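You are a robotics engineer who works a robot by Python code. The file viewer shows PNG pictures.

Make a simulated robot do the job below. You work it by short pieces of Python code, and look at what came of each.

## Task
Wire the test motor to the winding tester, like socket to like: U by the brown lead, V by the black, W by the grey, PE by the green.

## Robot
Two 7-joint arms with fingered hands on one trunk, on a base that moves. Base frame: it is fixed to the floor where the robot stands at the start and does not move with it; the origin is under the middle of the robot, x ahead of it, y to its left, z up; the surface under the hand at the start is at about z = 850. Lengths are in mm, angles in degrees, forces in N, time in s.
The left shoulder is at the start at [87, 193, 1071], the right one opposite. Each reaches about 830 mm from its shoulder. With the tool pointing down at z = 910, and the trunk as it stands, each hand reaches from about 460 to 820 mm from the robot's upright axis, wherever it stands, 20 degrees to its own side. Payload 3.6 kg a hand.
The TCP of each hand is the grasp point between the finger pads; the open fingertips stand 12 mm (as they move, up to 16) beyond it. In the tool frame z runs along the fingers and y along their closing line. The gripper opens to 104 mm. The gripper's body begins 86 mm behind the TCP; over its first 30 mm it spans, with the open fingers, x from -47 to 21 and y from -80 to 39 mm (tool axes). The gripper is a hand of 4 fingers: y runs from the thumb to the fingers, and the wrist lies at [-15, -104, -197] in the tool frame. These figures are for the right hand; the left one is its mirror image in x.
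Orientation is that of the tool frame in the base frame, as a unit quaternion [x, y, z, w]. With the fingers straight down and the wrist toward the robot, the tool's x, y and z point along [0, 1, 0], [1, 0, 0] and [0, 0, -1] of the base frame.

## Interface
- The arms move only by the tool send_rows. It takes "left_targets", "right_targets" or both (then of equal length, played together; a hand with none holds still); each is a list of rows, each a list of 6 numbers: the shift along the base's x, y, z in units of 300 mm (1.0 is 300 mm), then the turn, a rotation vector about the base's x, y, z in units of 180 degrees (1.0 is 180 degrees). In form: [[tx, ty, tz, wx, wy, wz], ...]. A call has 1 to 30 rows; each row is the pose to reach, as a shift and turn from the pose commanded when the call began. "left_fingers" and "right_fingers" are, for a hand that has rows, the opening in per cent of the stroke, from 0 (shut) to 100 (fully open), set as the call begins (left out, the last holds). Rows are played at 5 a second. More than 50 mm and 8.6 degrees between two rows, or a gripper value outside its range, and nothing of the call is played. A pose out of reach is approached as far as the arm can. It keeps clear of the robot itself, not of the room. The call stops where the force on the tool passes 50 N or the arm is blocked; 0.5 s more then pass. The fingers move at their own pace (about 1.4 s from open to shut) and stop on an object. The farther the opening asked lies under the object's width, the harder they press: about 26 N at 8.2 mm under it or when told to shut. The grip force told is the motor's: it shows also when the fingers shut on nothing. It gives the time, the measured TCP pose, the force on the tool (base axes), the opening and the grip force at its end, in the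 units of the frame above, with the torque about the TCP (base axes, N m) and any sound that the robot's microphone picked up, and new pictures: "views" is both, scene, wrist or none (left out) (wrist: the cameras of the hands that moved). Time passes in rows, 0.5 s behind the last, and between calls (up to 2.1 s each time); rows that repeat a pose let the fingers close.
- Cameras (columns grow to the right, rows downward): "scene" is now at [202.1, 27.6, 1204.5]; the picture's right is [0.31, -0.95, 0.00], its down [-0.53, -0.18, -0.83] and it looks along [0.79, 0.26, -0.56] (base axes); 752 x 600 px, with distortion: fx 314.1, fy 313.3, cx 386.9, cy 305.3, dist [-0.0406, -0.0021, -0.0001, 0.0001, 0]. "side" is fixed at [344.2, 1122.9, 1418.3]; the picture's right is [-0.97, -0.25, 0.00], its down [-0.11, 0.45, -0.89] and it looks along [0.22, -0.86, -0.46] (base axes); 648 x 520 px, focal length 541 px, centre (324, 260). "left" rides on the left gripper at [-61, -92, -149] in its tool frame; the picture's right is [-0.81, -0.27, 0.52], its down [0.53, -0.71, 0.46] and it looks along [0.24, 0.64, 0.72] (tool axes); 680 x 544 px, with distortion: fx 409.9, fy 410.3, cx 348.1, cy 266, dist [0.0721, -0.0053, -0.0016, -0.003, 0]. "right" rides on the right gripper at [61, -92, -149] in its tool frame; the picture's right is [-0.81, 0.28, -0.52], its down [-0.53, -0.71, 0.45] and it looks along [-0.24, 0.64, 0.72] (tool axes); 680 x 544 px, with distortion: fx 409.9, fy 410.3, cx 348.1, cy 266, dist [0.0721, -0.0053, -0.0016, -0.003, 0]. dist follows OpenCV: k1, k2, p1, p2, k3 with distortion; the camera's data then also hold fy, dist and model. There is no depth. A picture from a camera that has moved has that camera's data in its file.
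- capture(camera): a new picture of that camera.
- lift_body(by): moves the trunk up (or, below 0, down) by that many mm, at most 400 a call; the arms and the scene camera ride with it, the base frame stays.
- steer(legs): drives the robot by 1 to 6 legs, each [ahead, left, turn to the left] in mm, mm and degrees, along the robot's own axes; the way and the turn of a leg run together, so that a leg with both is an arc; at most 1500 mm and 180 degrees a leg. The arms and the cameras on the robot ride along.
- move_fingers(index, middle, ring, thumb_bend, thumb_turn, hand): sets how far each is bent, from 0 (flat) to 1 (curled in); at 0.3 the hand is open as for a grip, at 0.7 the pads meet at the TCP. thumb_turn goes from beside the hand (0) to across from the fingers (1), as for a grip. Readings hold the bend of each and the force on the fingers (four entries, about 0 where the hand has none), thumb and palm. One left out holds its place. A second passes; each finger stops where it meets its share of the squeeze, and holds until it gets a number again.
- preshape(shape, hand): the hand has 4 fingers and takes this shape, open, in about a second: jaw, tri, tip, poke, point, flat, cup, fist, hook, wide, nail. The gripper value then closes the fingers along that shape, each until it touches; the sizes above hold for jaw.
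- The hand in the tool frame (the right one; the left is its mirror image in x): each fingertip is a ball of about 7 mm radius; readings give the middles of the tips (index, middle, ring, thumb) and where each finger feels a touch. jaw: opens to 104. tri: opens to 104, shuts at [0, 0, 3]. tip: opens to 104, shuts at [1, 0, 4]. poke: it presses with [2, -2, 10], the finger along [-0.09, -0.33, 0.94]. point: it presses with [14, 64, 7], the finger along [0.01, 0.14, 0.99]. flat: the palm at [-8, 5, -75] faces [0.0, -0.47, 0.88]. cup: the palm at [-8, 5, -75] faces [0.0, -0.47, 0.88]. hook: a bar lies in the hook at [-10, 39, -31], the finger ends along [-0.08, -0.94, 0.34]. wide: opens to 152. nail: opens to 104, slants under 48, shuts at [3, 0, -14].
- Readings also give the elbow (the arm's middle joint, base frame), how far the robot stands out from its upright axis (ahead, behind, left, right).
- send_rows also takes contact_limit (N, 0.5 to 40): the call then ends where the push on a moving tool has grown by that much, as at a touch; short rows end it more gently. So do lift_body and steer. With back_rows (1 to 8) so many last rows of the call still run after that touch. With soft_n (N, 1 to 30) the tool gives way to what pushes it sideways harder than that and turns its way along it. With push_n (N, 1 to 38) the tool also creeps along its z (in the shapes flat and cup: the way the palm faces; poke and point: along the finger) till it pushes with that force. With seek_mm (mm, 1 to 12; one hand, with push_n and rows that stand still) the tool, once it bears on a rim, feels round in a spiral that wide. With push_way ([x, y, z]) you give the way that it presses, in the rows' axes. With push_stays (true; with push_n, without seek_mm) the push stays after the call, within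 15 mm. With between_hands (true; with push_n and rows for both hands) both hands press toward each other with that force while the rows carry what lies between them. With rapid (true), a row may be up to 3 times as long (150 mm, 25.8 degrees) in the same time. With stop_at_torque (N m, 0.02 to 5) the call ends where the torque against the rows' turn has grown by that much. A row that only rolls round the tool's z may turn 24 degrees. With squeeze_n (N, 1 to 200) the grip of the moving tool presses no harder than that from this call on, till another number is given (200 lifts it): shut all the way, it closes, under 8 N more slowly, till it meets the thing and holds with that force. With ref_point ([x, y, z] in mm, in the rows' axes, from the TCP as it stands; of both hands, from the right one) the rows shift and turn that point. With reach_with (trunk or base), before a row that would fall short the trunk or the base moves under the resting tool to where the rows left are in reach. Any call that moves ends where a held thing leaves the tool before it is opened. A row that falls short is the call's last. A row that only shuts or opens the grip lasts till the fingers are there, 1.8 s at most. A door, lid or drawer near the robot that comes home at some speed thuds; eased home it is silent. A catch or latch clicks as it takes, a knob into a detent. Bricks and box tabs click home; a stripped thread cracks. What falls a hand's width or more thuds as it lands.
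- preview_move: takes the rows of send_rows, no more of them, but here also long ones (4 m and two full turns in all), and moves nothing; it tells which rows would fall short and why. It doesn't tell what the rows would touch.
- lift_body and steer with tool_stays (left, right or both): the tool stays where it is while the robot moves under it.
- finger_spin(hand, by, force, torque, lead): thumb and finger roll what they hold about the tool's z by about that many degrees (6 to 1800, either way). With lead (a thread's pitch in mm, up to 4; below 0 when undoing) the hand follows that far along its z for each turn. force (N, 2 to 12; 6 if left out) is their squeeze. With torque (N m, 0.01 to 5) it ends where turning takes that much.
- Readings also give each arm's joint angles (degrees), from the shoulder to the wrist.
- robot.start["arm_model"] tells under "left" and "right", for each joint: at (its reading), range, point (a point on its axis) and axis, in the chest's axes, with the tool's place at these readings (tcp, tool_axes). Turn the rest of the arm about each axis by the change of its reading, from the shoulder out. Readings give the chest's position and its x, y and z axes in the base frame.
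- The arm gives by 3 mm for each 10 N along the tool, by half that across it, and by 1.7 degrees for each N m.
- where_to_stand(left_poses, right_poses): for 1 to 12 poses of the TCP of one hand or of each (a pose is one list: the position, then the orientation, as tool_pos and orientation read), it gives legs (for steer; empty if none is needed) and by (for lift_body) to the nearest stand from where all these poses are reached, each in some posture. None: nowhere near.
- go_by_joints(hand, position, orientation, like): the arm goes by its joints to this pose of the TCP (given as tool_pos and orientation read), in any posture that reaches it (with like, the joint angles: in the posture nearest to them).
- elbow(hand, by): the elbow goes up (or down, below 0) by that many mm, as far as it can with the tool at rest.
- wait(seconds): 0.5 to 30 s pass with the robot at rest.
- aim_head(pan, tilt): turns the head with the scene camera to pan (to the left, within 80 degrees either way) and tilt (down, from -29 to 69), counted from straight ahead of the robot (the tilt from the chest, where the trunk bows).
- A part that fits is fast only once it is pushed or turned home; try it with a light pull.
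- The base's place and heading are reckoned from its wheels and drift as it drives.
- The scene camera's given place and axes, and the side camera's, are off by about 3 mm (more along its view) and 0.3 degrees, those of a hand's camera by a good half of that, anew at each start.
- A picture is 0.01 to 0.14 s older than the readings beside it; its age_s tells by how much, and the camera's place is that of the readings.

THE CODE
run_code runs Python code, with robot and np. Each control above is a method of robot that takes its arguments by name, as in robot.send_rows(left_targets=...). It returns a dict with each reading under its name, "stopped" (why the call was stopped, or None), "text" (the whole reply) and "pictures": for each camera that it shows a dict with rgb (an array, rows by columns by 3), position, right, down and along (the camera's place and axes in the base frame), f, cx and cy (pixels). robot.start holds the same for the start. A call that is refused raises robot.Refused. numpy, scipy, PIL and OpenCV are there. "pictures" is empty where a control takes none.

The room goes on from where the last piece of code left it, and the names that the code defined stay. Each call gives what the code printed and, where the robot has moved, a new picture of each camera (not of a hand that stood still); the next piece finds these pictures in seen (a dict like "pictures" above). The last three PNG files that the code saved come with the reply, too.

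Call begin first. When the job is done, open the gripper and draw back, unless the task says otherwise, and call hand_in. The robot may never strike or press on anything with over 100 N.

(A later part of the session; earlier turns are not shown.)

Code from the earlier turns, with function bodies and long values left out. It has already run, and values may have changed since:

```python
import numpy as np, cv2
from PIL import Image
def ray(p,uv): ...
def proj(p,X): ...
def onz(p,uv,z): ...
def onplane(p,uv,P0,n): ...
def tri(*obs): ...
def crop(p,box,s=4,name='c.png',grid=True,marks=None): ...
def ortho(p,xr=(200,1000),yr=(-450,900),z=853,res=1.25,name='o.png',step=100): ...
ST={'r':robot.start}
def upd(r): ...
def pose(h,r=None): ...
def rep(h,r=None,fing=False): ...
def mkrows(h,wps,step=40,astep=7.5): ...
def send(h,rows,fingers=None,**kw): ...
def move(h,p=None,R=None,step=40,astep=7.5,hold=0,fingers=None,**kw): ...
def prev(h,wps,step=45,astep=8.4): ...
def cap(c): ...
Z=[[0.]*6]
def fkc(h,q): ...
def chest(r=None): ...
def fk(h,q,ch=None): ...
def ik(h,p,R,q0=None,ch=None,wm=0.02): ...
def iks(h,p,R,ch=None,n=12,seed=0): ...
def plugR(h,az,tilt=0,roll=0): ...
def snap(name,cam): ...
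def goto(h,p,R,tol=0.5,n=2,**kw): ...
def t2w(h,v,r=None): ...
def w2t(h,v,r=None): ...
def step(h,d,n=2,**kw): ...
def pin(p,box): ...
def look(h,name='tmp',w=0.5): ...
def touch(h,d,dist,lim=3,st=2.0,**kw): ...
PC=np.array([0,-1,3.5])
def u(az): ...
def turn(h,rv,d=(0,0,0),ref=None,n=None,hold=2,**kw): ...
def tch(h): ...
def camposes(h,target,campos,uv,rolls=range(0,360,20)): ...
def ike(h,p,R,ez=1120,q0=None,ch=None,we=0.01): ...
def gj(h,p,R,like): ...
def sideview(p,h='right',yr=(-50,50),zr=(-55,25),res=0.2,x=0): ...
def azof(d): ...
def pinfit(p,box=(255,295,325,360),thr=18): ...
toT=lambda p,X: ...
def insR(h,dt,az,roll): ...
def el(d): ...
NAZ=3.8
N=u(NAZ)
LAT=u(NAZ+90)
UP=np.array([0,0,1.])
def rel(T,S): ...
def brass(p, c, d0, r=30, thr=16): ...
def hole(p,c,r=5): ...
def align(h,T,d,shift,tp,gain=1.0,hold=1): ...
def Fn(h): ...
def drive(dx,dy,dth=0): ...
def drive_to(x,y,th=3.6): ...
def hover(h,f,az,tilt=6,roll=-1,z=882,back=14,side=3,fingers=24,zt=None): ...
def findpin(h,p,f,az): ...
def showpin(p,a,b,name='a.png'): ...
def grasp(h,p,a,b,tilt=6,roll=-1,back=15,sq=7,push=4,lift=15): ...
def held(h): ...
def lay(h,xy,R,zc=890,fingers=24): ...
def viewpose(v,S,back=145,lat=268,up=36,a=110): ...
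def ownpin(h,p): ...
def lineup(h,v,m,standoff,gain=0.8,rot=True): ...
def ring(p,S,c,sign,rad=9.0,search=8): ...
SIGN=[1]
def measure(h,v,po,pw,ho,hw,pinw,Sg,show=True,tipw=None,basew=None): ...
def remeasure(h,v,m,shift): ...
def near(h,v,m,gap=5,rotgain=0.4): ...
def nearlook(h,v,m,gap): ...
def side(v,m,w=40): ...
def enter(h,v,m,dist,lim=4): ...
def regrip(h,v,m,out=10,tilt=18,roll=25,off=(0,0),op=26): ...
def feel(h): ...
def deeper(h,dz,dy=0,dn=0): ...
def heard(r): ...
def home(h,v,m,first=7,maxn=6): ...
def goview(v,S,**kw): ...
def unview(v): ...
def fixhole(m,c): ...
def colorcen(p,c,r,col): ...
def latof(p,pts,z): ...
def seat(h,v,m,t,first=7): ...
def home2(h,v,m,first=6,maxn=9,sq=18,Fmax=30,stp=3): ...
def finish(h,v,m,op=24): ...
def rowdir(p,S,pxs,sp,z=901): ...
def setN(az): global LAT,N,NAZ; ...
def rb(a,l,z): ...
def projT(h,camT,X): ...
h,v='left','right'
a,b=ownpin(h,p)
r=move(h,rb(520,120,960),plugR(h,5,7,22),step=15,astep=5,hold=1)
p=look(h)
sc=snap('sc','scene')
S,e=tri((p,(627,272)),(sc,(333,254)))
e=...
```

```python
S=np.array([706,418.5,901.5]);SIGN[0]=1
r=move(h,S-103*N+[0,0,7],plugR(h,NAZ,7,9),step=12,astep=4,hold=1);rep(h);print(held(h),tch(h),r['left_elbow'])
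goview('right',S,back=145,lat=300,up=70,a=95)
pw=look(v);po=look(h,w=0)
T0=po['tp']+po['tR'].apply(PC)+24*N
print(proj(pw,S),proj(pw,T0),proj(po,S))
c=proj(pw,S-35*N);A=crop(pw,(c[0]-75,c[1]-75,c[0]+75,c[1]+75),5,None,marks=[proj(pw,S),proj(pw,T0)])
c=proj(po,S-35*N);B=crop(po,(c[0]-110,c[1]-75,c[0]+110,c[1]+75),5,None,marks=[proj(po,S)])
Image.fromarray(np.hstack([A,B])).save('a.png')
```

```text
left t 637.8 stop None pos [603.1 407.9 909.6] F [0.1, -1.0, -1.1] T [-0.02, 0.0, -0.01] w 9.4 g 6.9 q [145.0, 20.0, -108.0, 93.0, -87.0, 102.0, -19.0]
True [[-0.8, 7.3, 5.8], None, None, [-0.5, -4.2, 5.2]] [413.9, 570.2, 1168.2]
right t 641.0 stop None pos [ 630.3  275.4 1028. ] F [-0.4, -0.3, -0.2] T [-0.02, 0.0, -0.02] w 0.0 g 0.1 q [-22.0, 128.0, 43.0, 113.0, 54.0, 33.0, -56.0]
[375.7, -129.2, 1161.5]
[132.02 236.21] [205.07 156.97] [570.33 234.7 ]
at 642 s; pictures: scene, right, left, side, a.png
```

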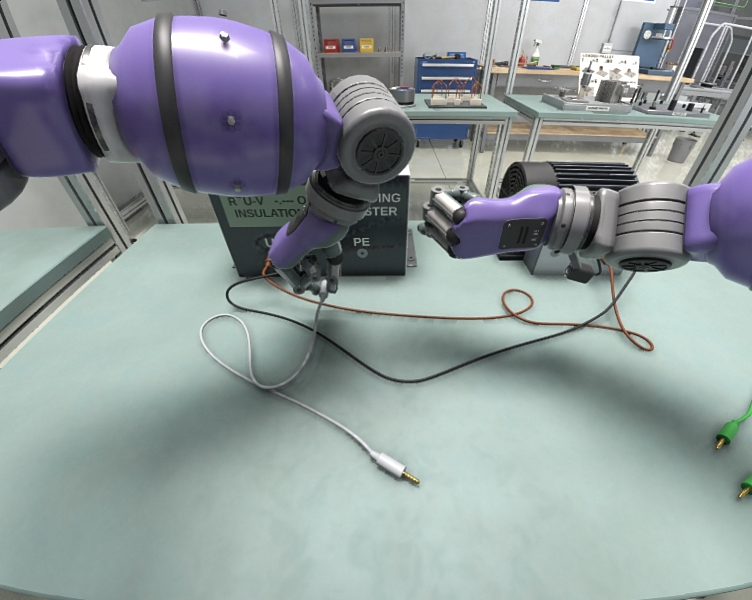

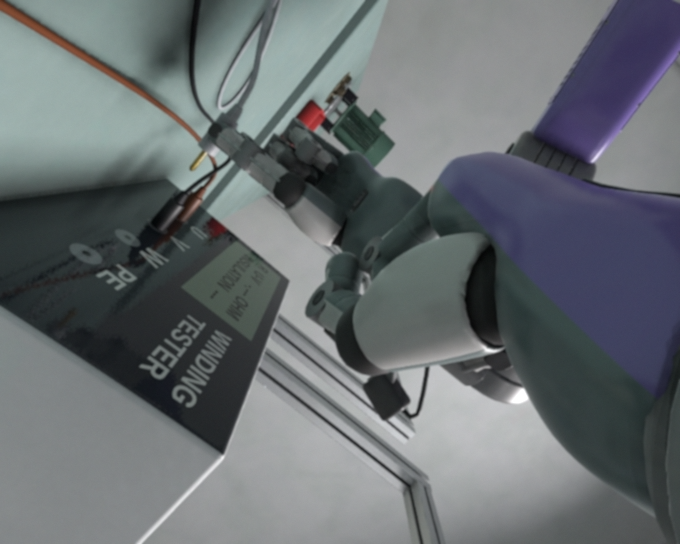

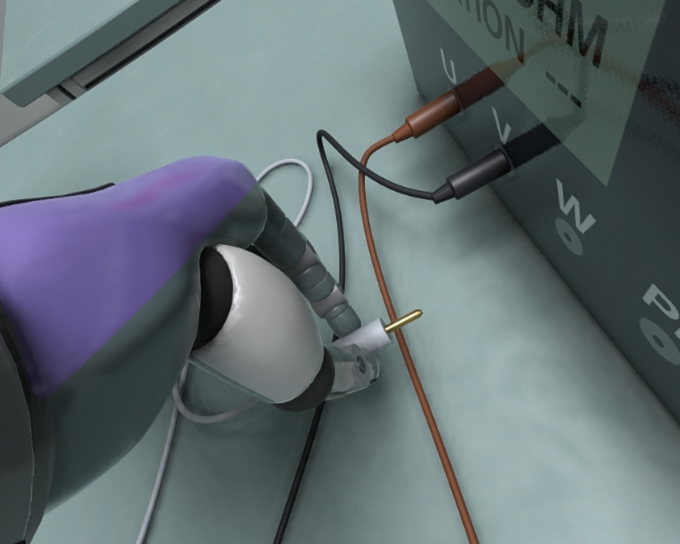

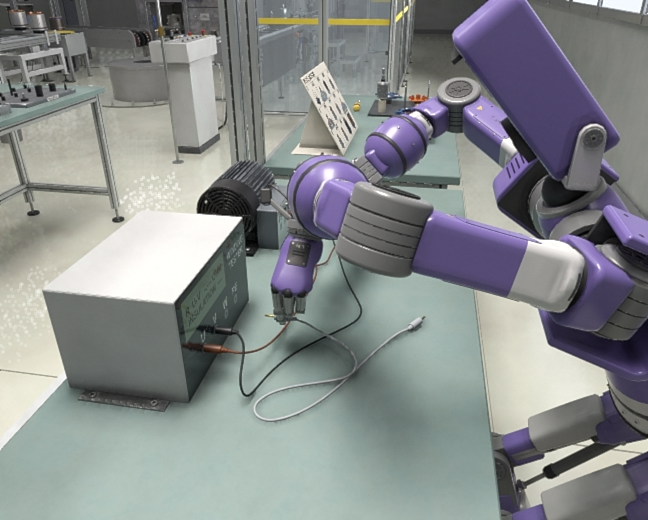

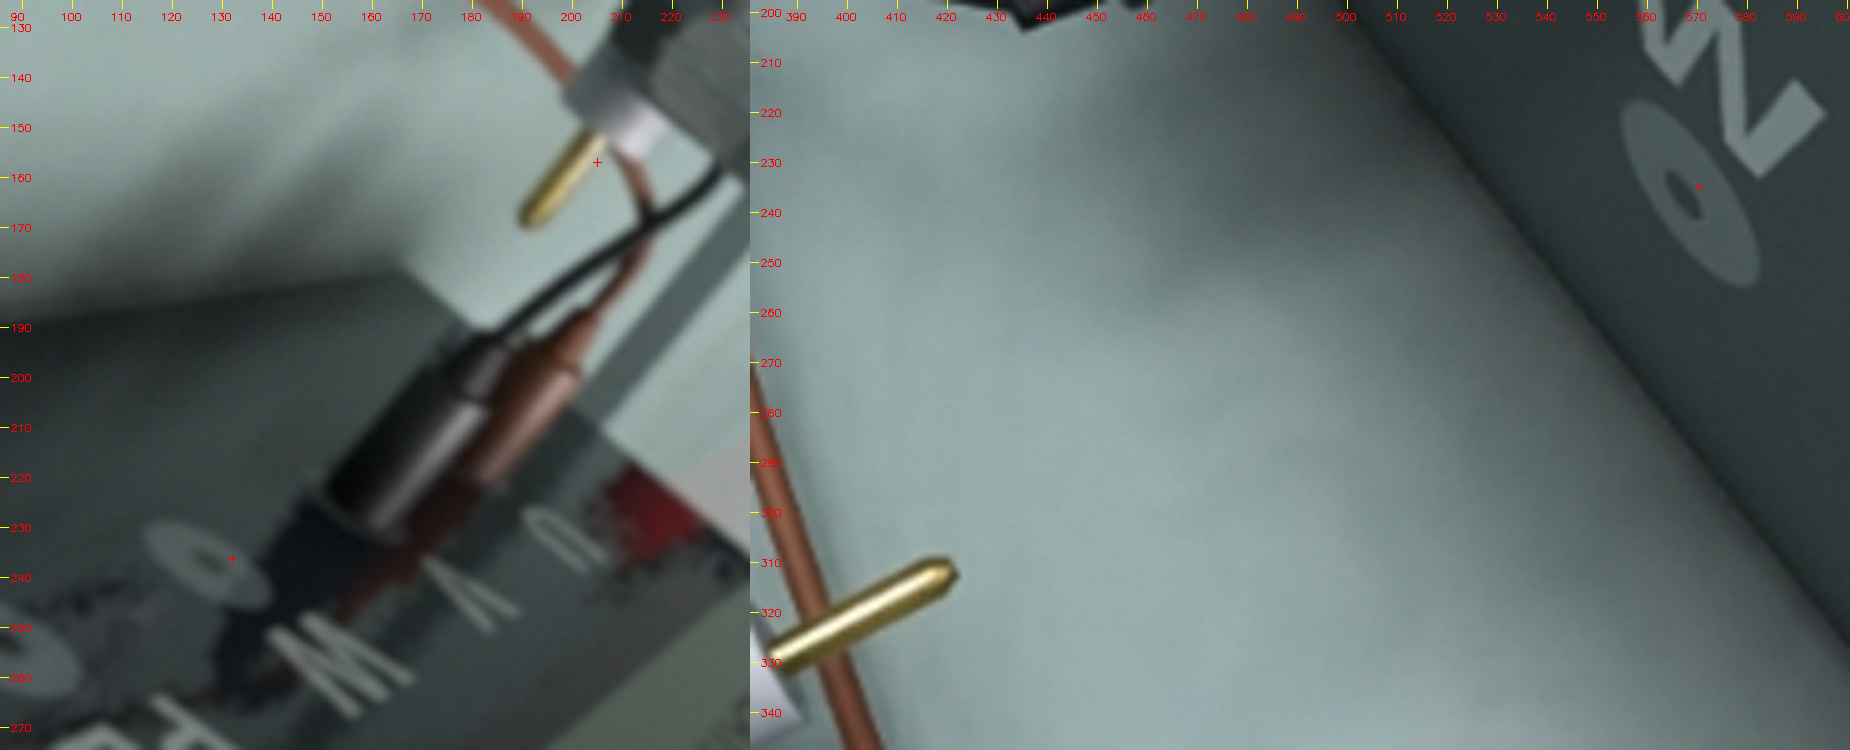

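```python
m=measure(h,v,po,pw,(568,236.5),(127.5,237.5),(198,160),S)
print(rowdir(po,m['S'],[(0,(568,236.5)),(-1,(659,341))],50,z=m['S'][2]))
m=lineup(h,v,m,40,gain=0.6);print(tch(h))
```

```text
to go [69.5   2.89 -5.79] pin az,el 7.8 -0.8 len 16.8 res 1.3 1.6 match 0.95 0.82 S [707.42 419.2  898.36] tip in tool [-35.58   0.01   9.8 ]
row [array([705.87, 419.59, 898.36]), array([711.07, 369.69, 898.36])] 5.95
5.946504859371785
to go [40.64 -2.39  0.14] pin az,el 6.2 -0.0 len 16.9 res 1.1 1.3 match 0.94 0.8 S [707.84 419.73 898.32] tip in tool [-35.26   0.08  10.01]
[[-1.4, 6.9, 4.3], None, None, [0.2, -5.5, 5.6]]
at 643 s; pictures: scene, left, side, a.png
```

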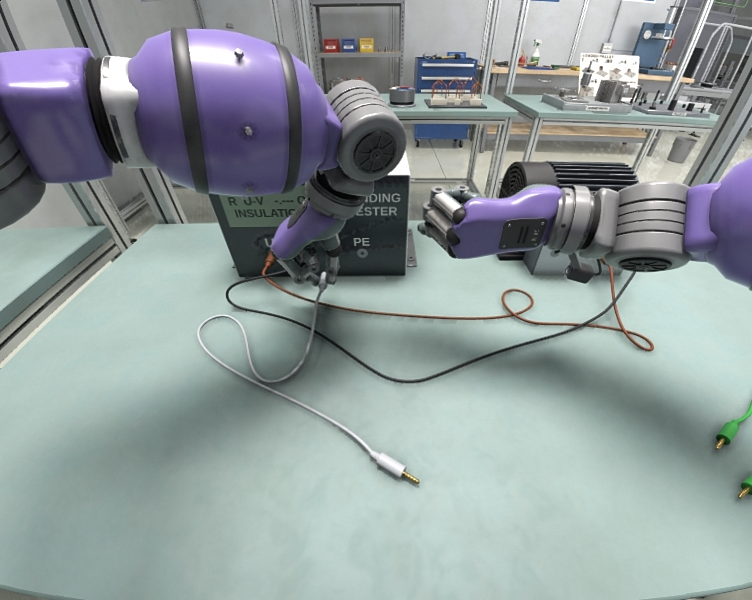

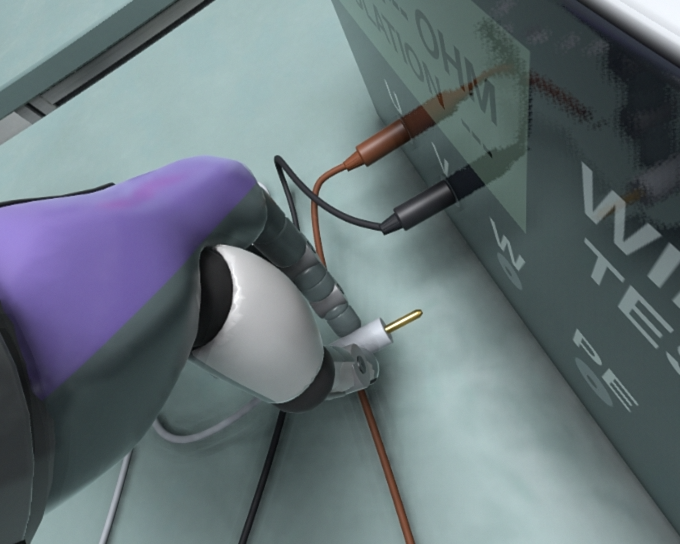

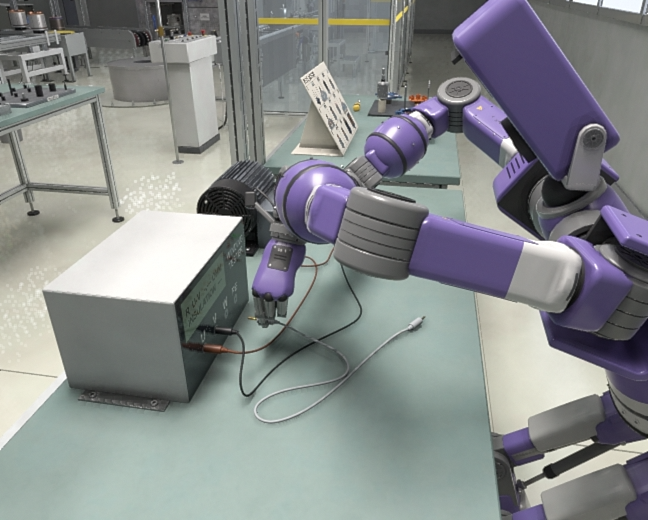

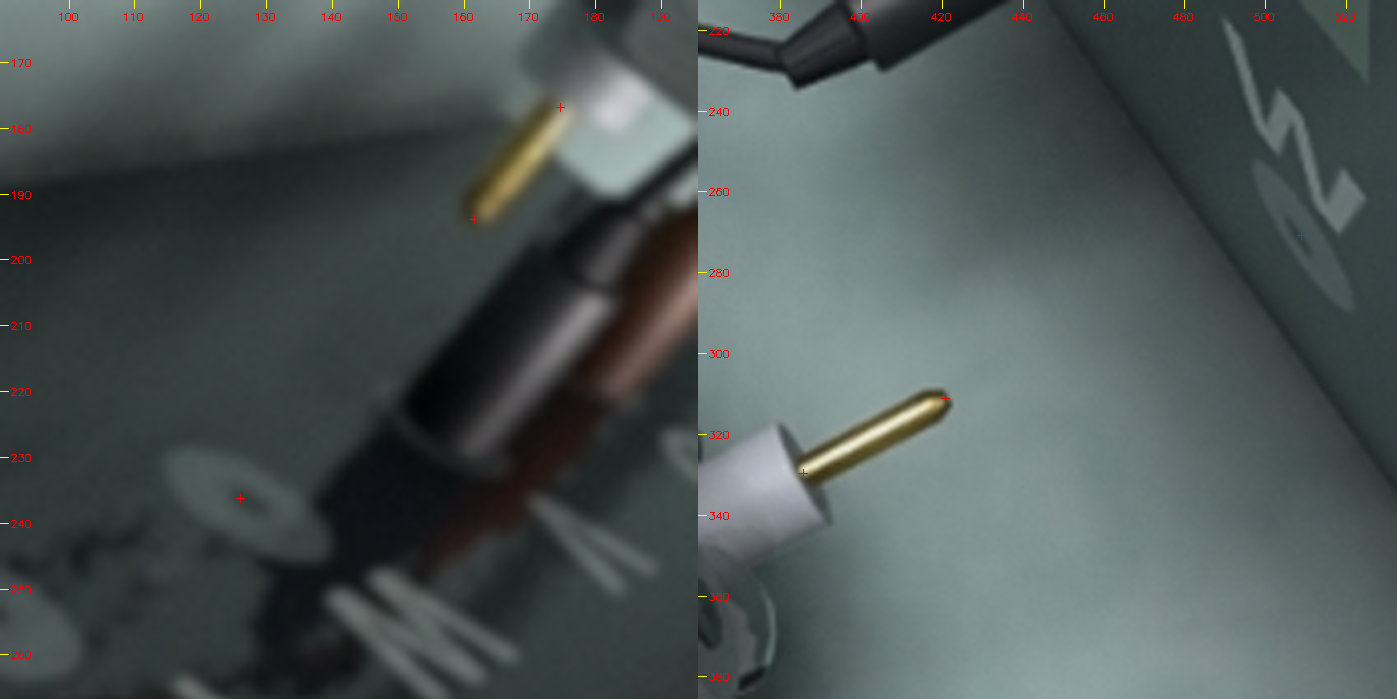

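```python
setN(5.6);fixhole(m,(127.4,237.3))
m=lineup(h,v,m,22,gain=0.5);print(m['hw']);fixhole(m,(127.4,237.3));print(tch(h))
```

```text
[40.37 -3.16  1.4 ]
to go [21.63  1.19 -0.65] pin az,el 6.5 -1.5 len 16.9 res 1.2 1.4 match 0.6 0.79 S [707.41 418.9  898.61] tip in tool [-35.2    0.32  10.55]
[126.75 236.  ]
[21.68  0.68  0.38]
[[-1.3, 6.7, 4.7], None, None, [0.1, -4.9, 5.7]]
at 644 s; pictures: scene, left, side, a.png
```

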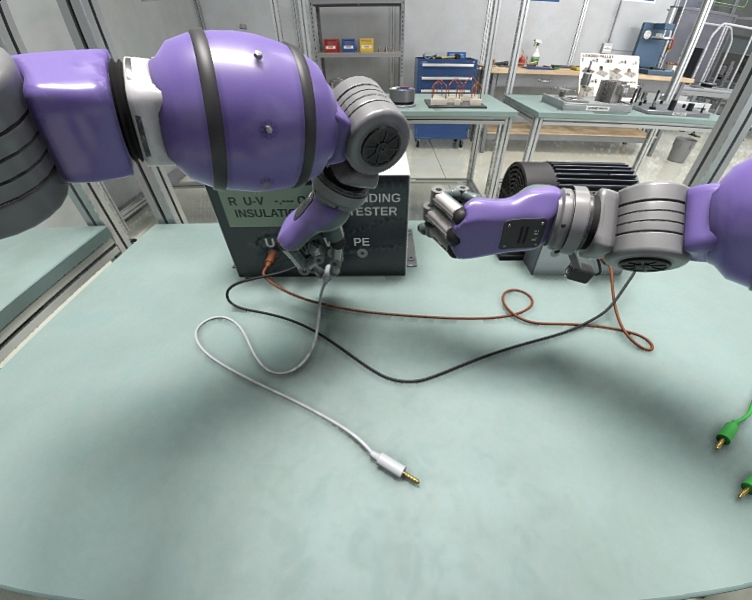

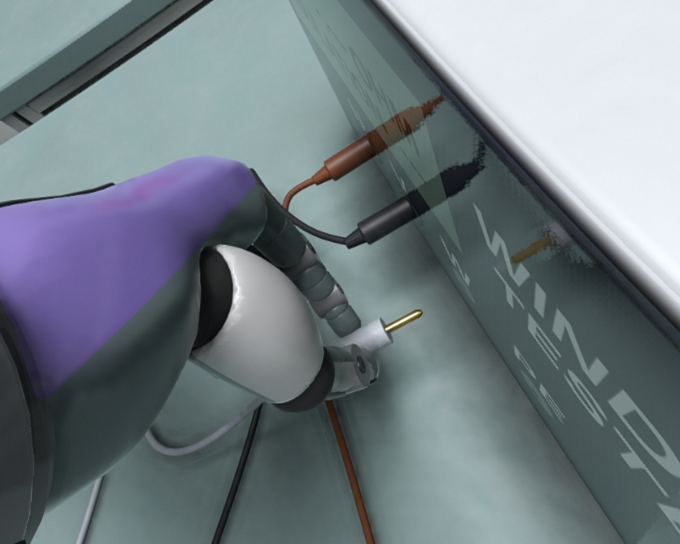

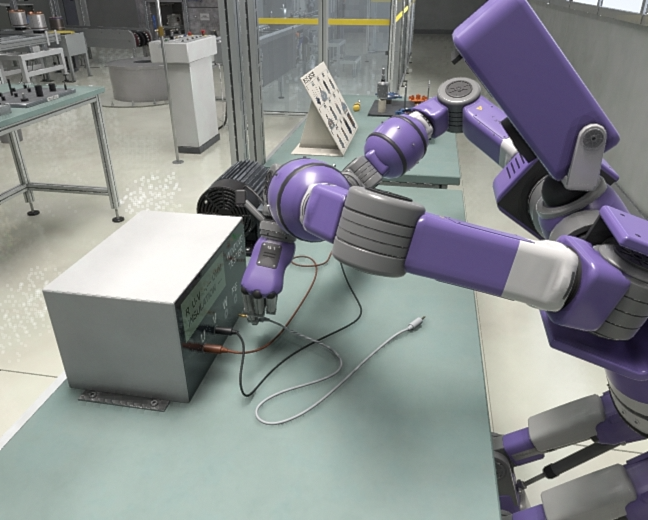

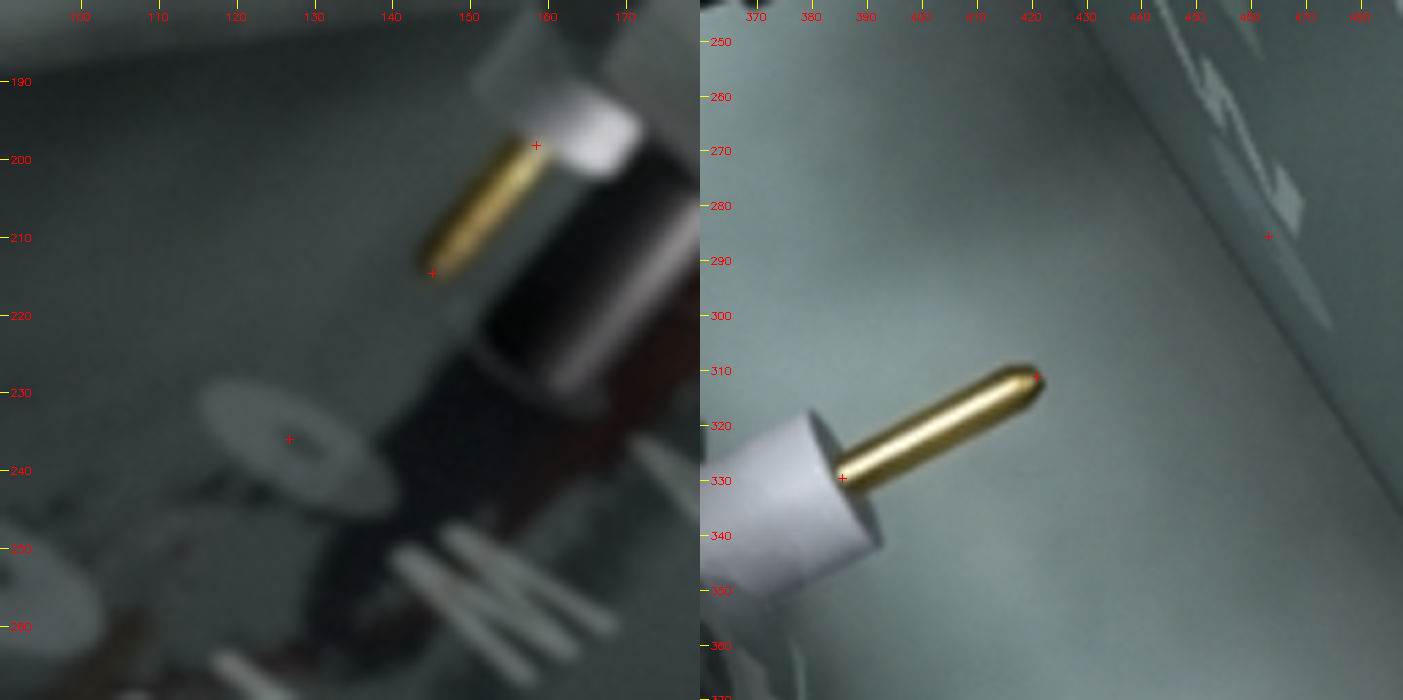

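```python
fixhole(m,(128.4,237.4));out=near(h,v,m);print(tch(h))
```

```text
[21.45  0.57  0.9 ]
None
side view: gap 3.6 up 1.0  by arm pose [4.2  0.28 1.25] own pin (array([2.32, 5.25]), array([1.13, 3.15]))
[[-1.2, 6.8, 4.9], None, None, [-0.5, -6.3, 4.9]]
at 647 s; pictures: scene, left, side, a.png
```

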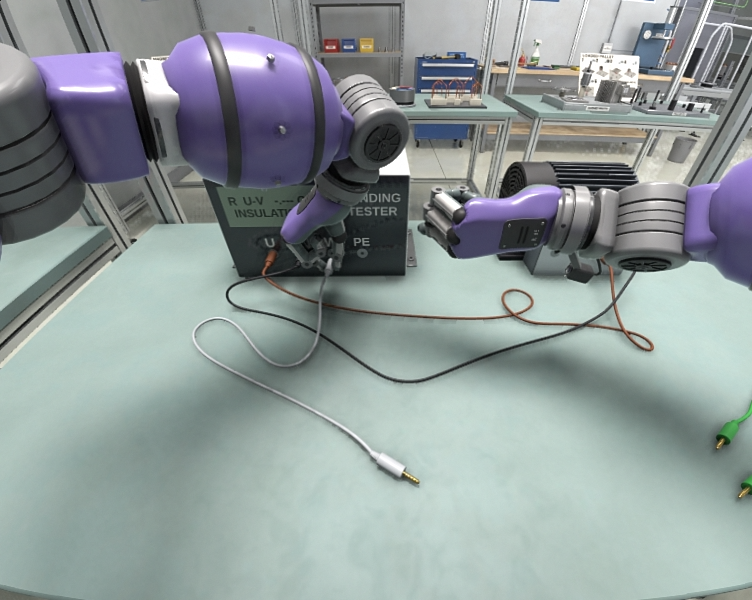

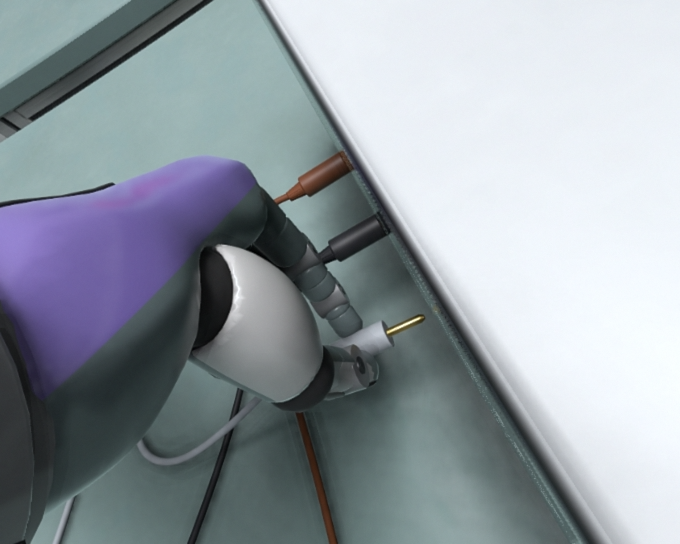

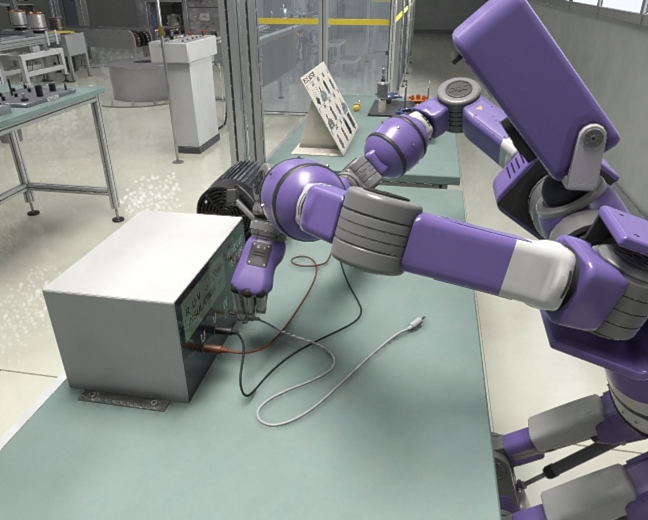

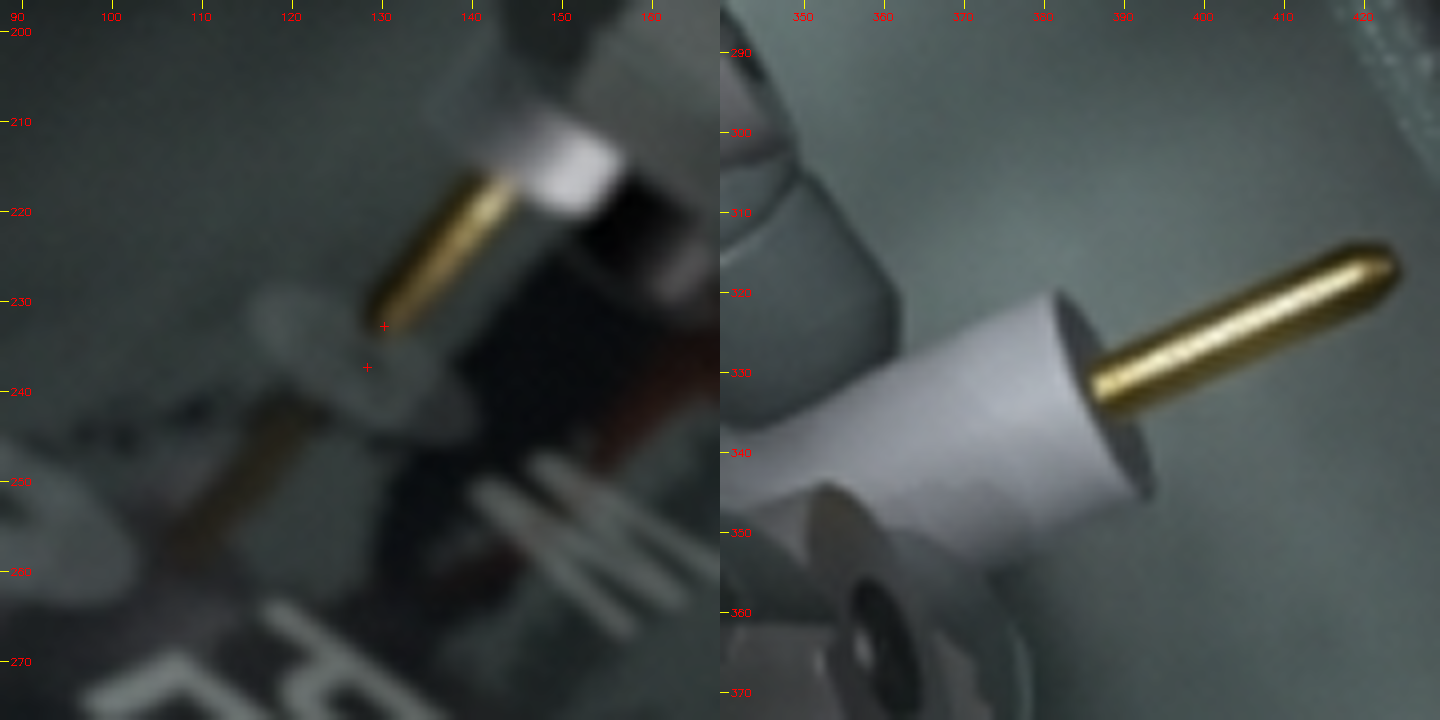

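```python
ew,eo,po,pw=out
r=upd(robot.wait(seconds=1.0));rep(h,fing=True);print(r[h+'_mean force'],tch(h))
pw=look(v,w=0);po=look(h,w=0)
a,b=ownpin(h,po);al,bl=brass(pw,(137,224),[-1,1.2],r=18);print(a,b,al,bl)
T,e1=tri((po,a),(pw,al+[-0.5,-0.3]));B,e2=tri((po,b),(pw,bl+[-0.5,-0.3]));print(rel(T,m['S']),e1,azof(T-B),el(T-B),toT(po,T),proj(pw,m['S'])-proj(m['pw'],m['S']))
crop(pw,(90,120,290,280),5,'a.png')
```

```text
left t 647.5 stop None pos [667.3 416.4 905. ] F [-0.8, -0.2, 0.0] T [0.03, -0.01, -0.01] w 8.5 g 7.4 q [142.0, 15.0, -109.0, 76.0, -92.0, 100.0, -33.0]
   tips [[-1.1, 10.8, 3.5], [8.6, -2.9, -59.4], [25.2, -4.1, -65.3], [-0.5, -11.1, 2.7]] ff [5.2, 0.0, 0.0, 0.1, 5.5, 0.0] bend [0.67, 1.0, 1.0, 0.68, 1.0]
[0.06, -0.14, -0.18] [[-1.1, 7.5, 5.4], None, None, [0.0, -5.9, 5.7]]
[423.34 316.24] [386.57 332.87] [130.09 232.52] [143.31 216.97]
[4.59 2.93 0.82] [0.91 0.91] 3.9156815503197024 -2.1503662616541583 [-34.94  -2.42  10.5 ] [-0.06 -0.05]
at 648 s; pictures: scene, side, a.png
```

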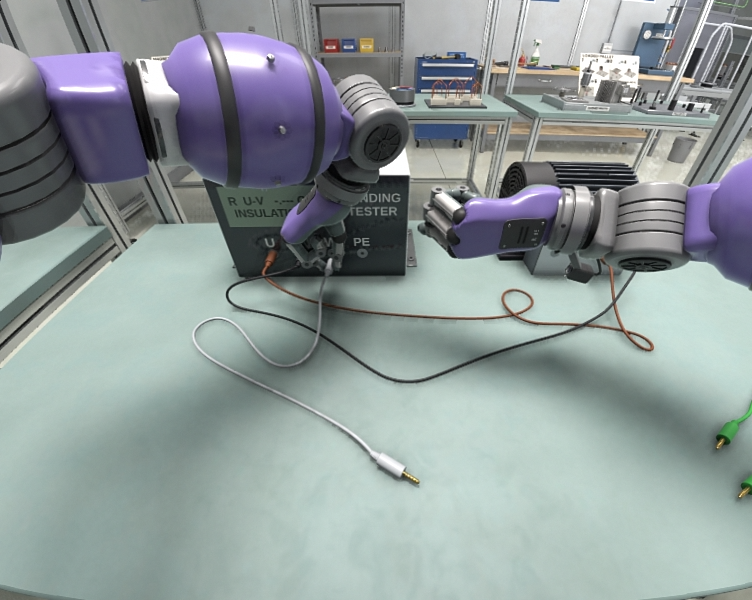

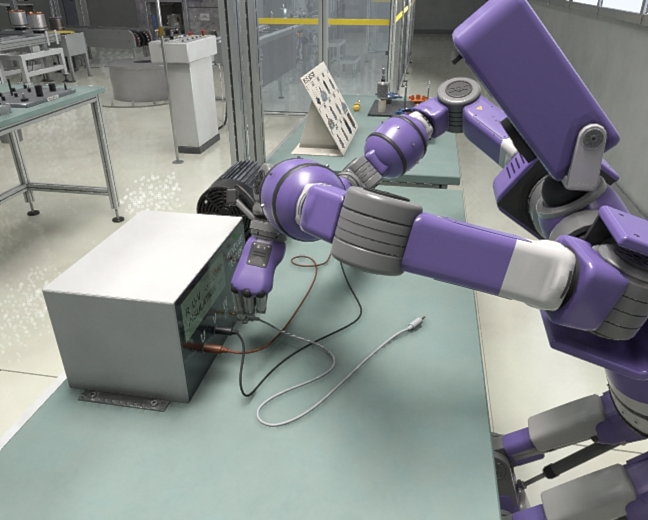

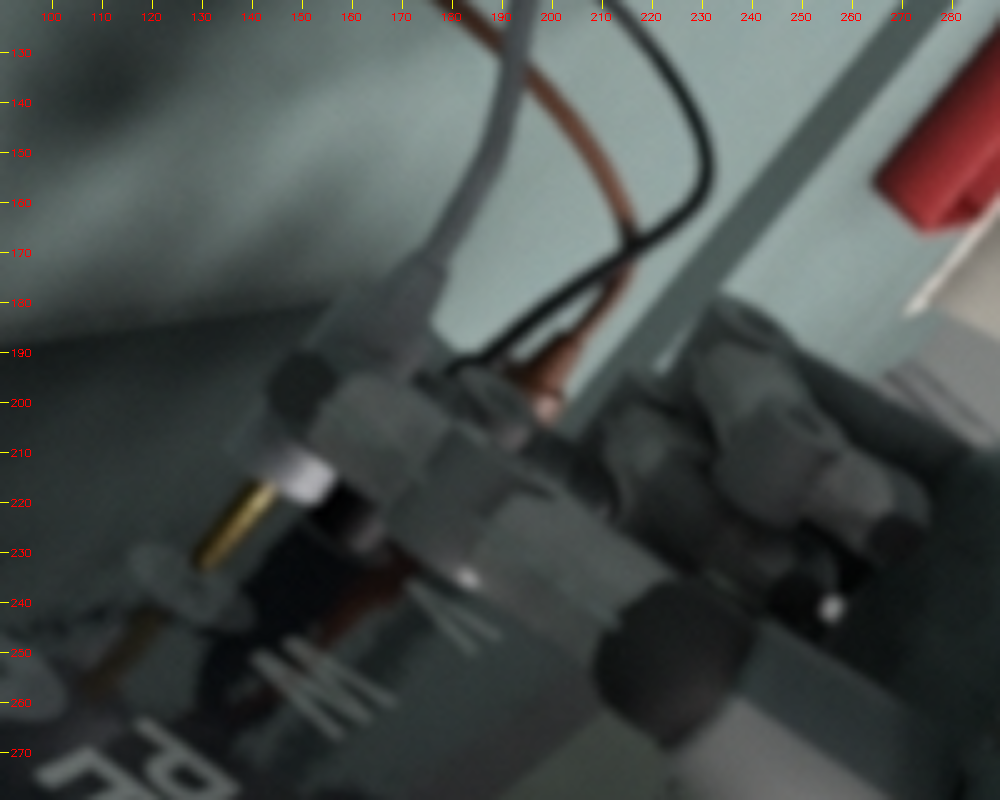

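```python
def recheck(h,v,m,gap=5,bias=(0,0)):
    pw=look(v);po=look(h,w=0)
    hw=m['hw']+proj(pw,m['S'])-proj(m['pw'],m['S']);off=hw-proj(pw,m['S'])
    c=proj(pw,m['S']-(gap+9)*N)+off;al,bl=brass(pw,c,hw-c,r=18);a,b=ownpin(h,po)
    T,e1=tri((po,a),(pw,al+bias));B,e2=tri((po,b),(pw,bl+bias));e=rel(T,m['S'])
    print('to go',e,'res',e1[0].round(1),'az el',round(azof(T-B),1),round(el(T-B),1),'tip in tool',toT(po,T),a,tch(h))
    Image.fromarray(np.hstack([crop(pw,(hw[0]-40,hw[1]-40,hw[0]+40,hw[1]+40),9,None,marks=[al+bias,hw]),crop(po,(b[0]-45,b[1]-45,b[0]+45,b[1]+45),8,None,marks=[a,b])[:720]])).save('a.png')
    return e
turn(h,[0,0,0],2.7*LAT+0.8*UP,n=2,hold=1)
e=recheck(h,v,m,bias=(-0.5,-0.3))
```

```text
to go [ 4.03 -0.62  0.55] res 0.9 az el 5.1 -1.9 tip in tool [-35.11  -1.41  10.39] [422.73 314.12] [[-1.3, 6.7, 4.8], None, None, [-0.4, -5.8, 4.8]]
at 649 s; pictures: scene, side, a.png
```

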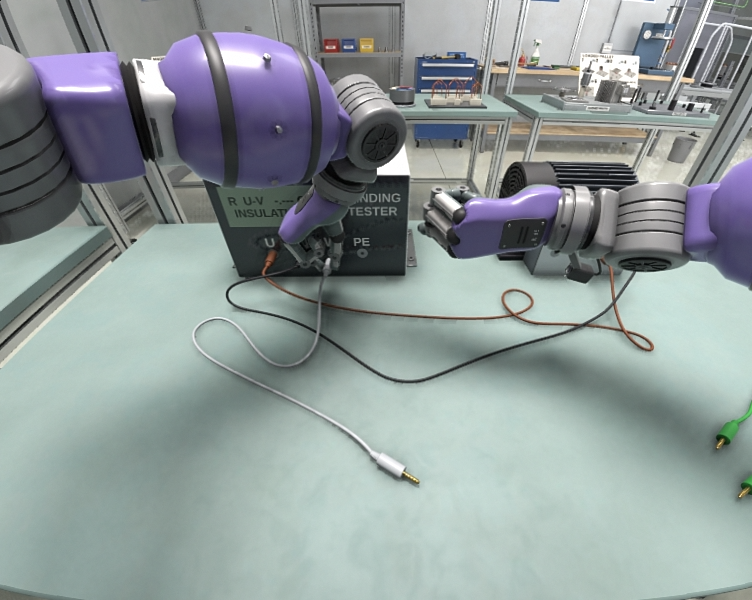

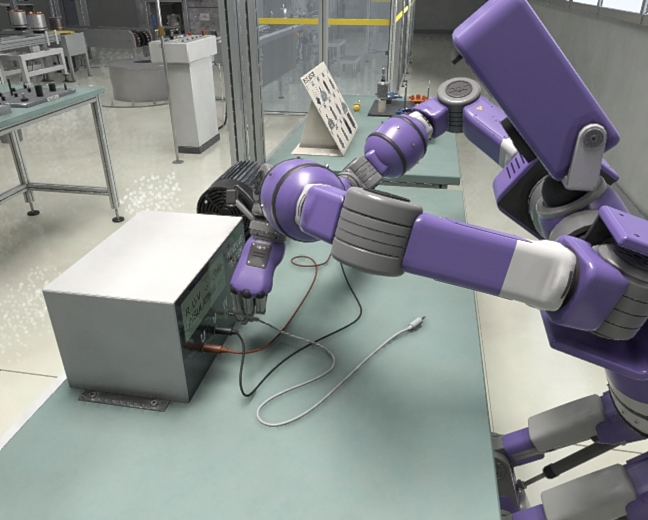

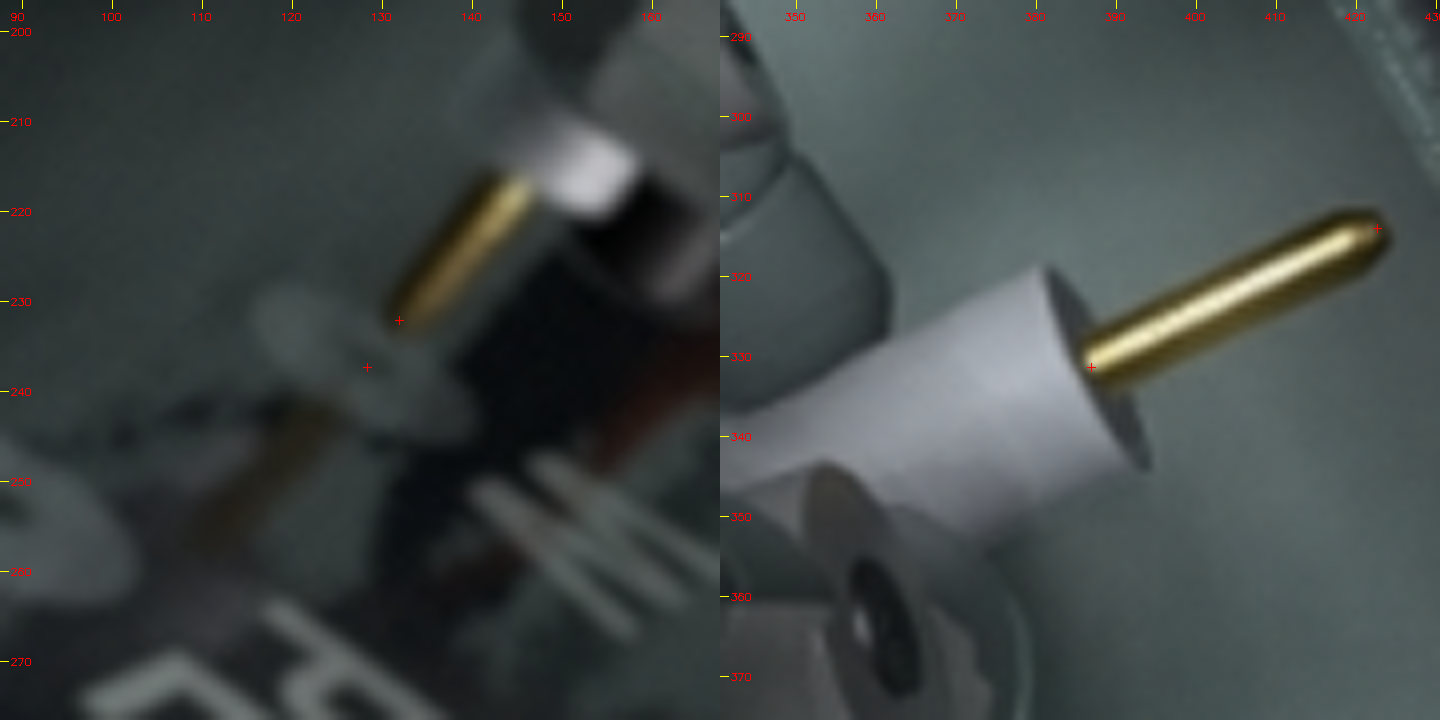

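```python
turn(h,[0,0,0],-0.3*LAT+0.3*UP,n=1,hold=0)
im=enter(h,v,m,12);Image.fromarray(im).save('a.png')
```

```text
left t 653.0 stop None pos [676.7 419.3 906.4] F [-2.3, 0.0, -0.3] T [-0.01, -0.04, -0.01] w 7.5 g 6.8 q [142.0, 14.0, -109.0, 72.0, -92.0, 100.0, -35.0]
stopped in row 12 (left hand): the force on the tool changed by as much as was asked; the commanded pose now lies on the row's line, as far along as the tool got [ 8.83 -1.17  0.2 ] [4.9, 0.0, 0.1, 0.1, 5.2, 0.0] [[-1.5, 6.8, 5.4], None, None, [-1.0, -5.3, 4.6]]
at 653 s; pictures: scene, left, side, a.png
```

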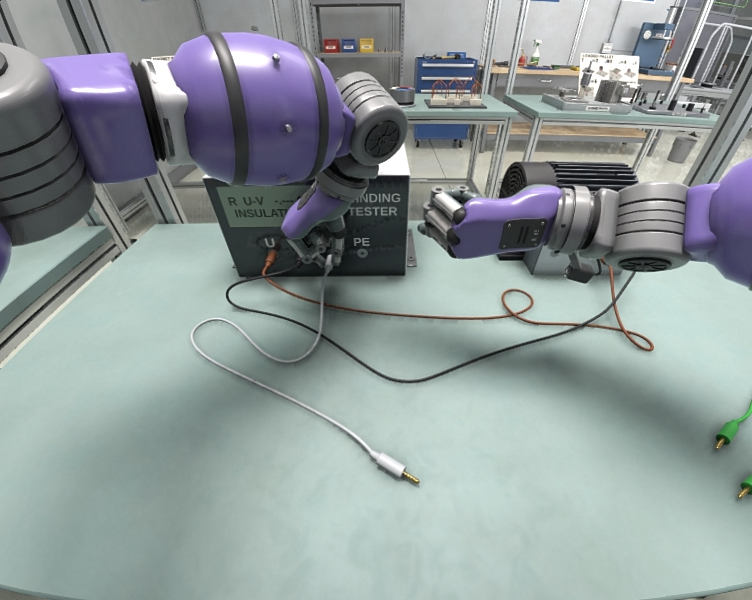

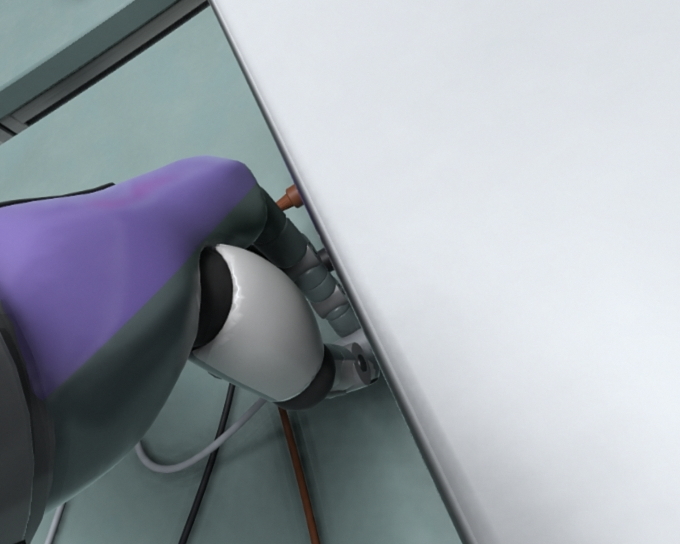

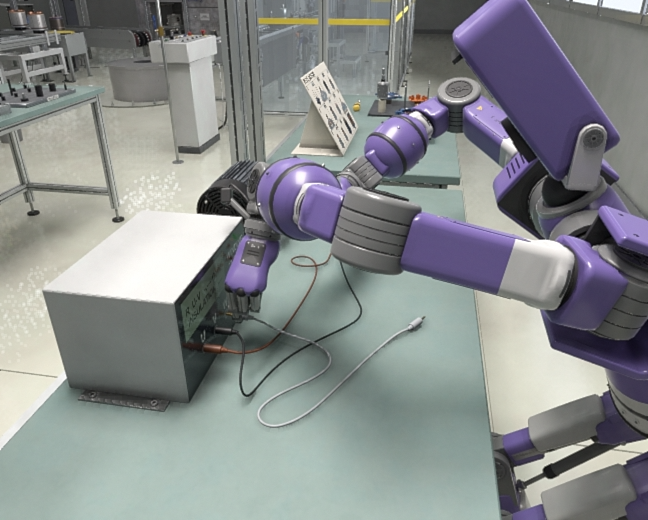

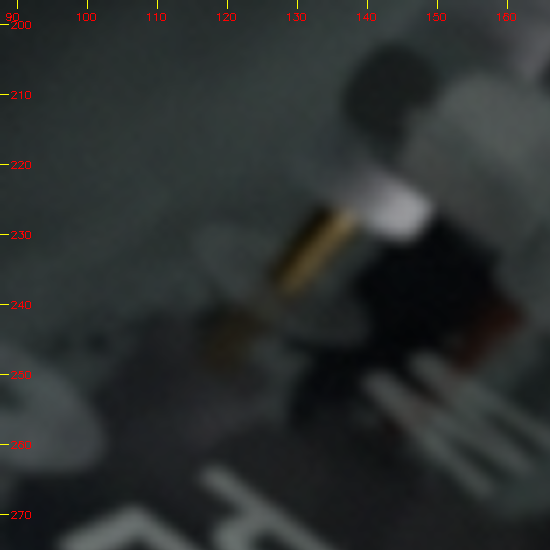

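```python
im=enter(h,v,m,2.0,lim=3);Image.fromarray(im).save('a.png');print(Fn(h),tch(h))
p,R=pose(h);print('pinch',rel(m['S'],p+R.apply([0,-1,3.4])))
```

```text
left t 654.4 stop None pos [678.4 418.9 906.3] F [-4.5, -0.9, -0.3] T [-0.01, 0.0, -0.03] w 7.0 g 6.6 q [141.0, 14.0, -109.0, 72.0, -92.0, 100.0, -35.0]
None [ 1.65 -0.56 -0.1 ] [5.1, 0.1, 0.1, 0.0, 5.3, 0.1] [[-0.6, 7.1, 5.1], None, None, [-0.3, -5.1, 4.3]]
-4.39305604281222 [[-0.4, 7.6, 5.0], None, None, [-0.5, -5.2, 4.7]]
pinch [-28.29   1.82   2.96]
at 655 s; pictures: scene, side, a.png
```

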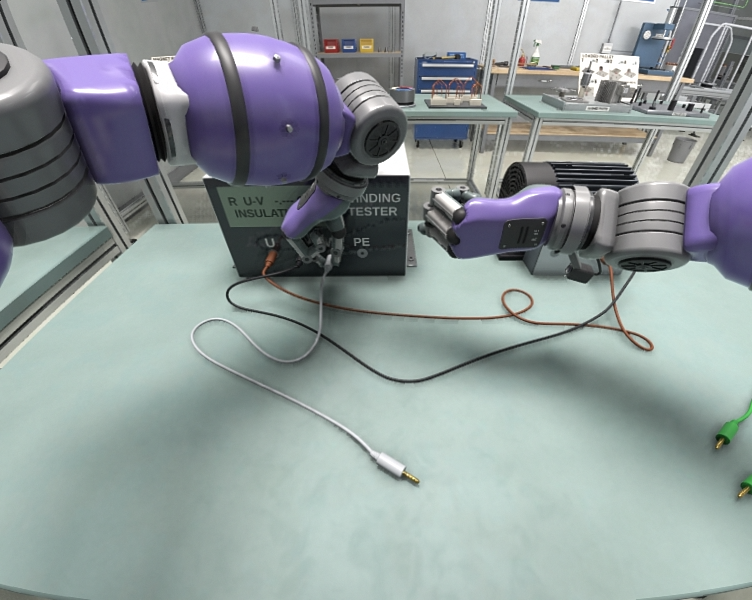

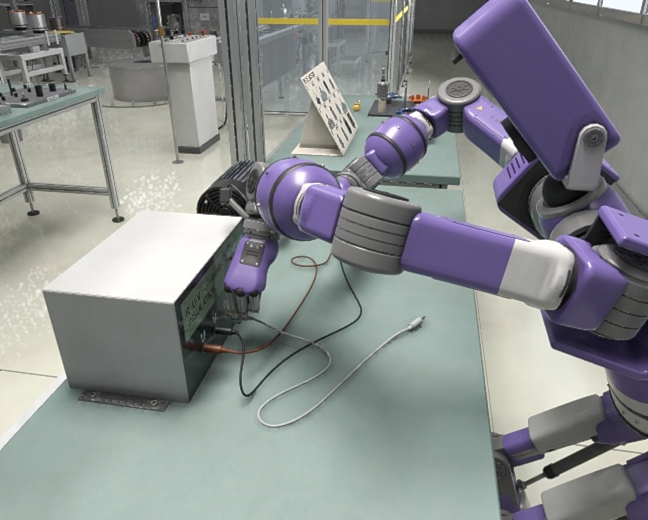

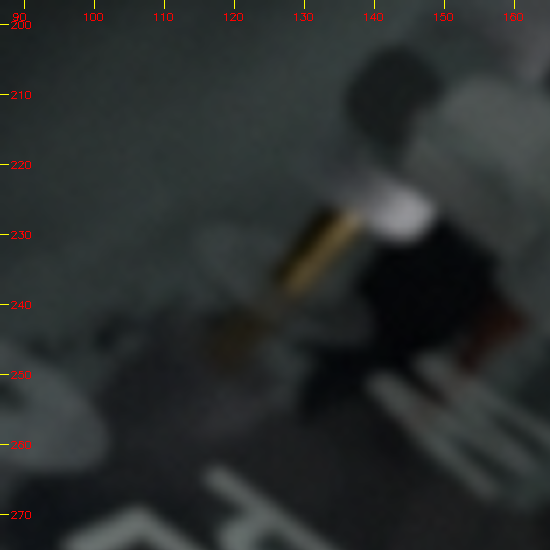

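```python
def totail(h,v,m,roll,out=11,tilt=45,stand=13):
    S=m['S'];turn(h,[0,0,0],-1.2*N,n=1,hold=0);send(h,Z*5,fingers=22)
    G=S-(out+28+6)*N-2*UP;Rt=plugR(h,NAZ,tilt,roll)
    r=turn(h,[0,0,0],-16*N+7*UP,n=4,hold=0,contact_limit=4);print(r['stopped'])
    r=move(h,G-Rt.apply([0,-1,3.4])-Rt.apply([0,0,stand]),Rt,step=6,astep=5,hold=1,contact_limit=4);rep(h)
    return taillook(h,v,m)
def taillook(h,v,m):
    S=m['S'];pw=look(v);po=look(h,w=0);pts=[S,S-39*N,S-49*N];pin_=po['tp']+po['tR'].apply([0,-1,3.4])
    c=proj(pw,S-30*N);A=crop(pw,(c[0]-55,c[1]-55,c[0]+55,c[1]+55),7,None,marks=list(proj(pw,pts))+[proj(pw,pin_)])
    c=proj(po,S-28*N);B=crop(po,(c[0]-65,c[1]-55,c[0]+65,c[1]+55),7,None,marks=list(proj(po,pts))+[proj(po,pin_)])
    hh=min(A.shape[0],B.shape[0]);Image.fromarray(np.hstack([A[:hh],B[:hh]])).save('a.png');print('own',proj(po,pts).round(1).tolist(),'view',proj(pw,pts).round(1).tolist(),'pinch',proj(po,pin_),proj(pw,pin_))
    return po,pw
po,pw=totail(h,v,m,9)
```

```text
None
left t 661.3 stop None pos [651.  416.1 909.8] F [0.4, 0.6, 0.0] T [0.02, -0.02, 0.01] w 22.5 g 0.0 q [144.0, 20.0, -115.0, 108.0, -117.0, 98.0, 16.0]
own [[451.0, 342.4], [379.7, 351.9], [359.9, 354.6]] view [[129.9, 236.1], [162.9, 196.2], [171.6, 185.7]] pinch [351.3  347.13] [183.99 185.61]
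at 662 s; pictures: scene, left, side, a.png
```

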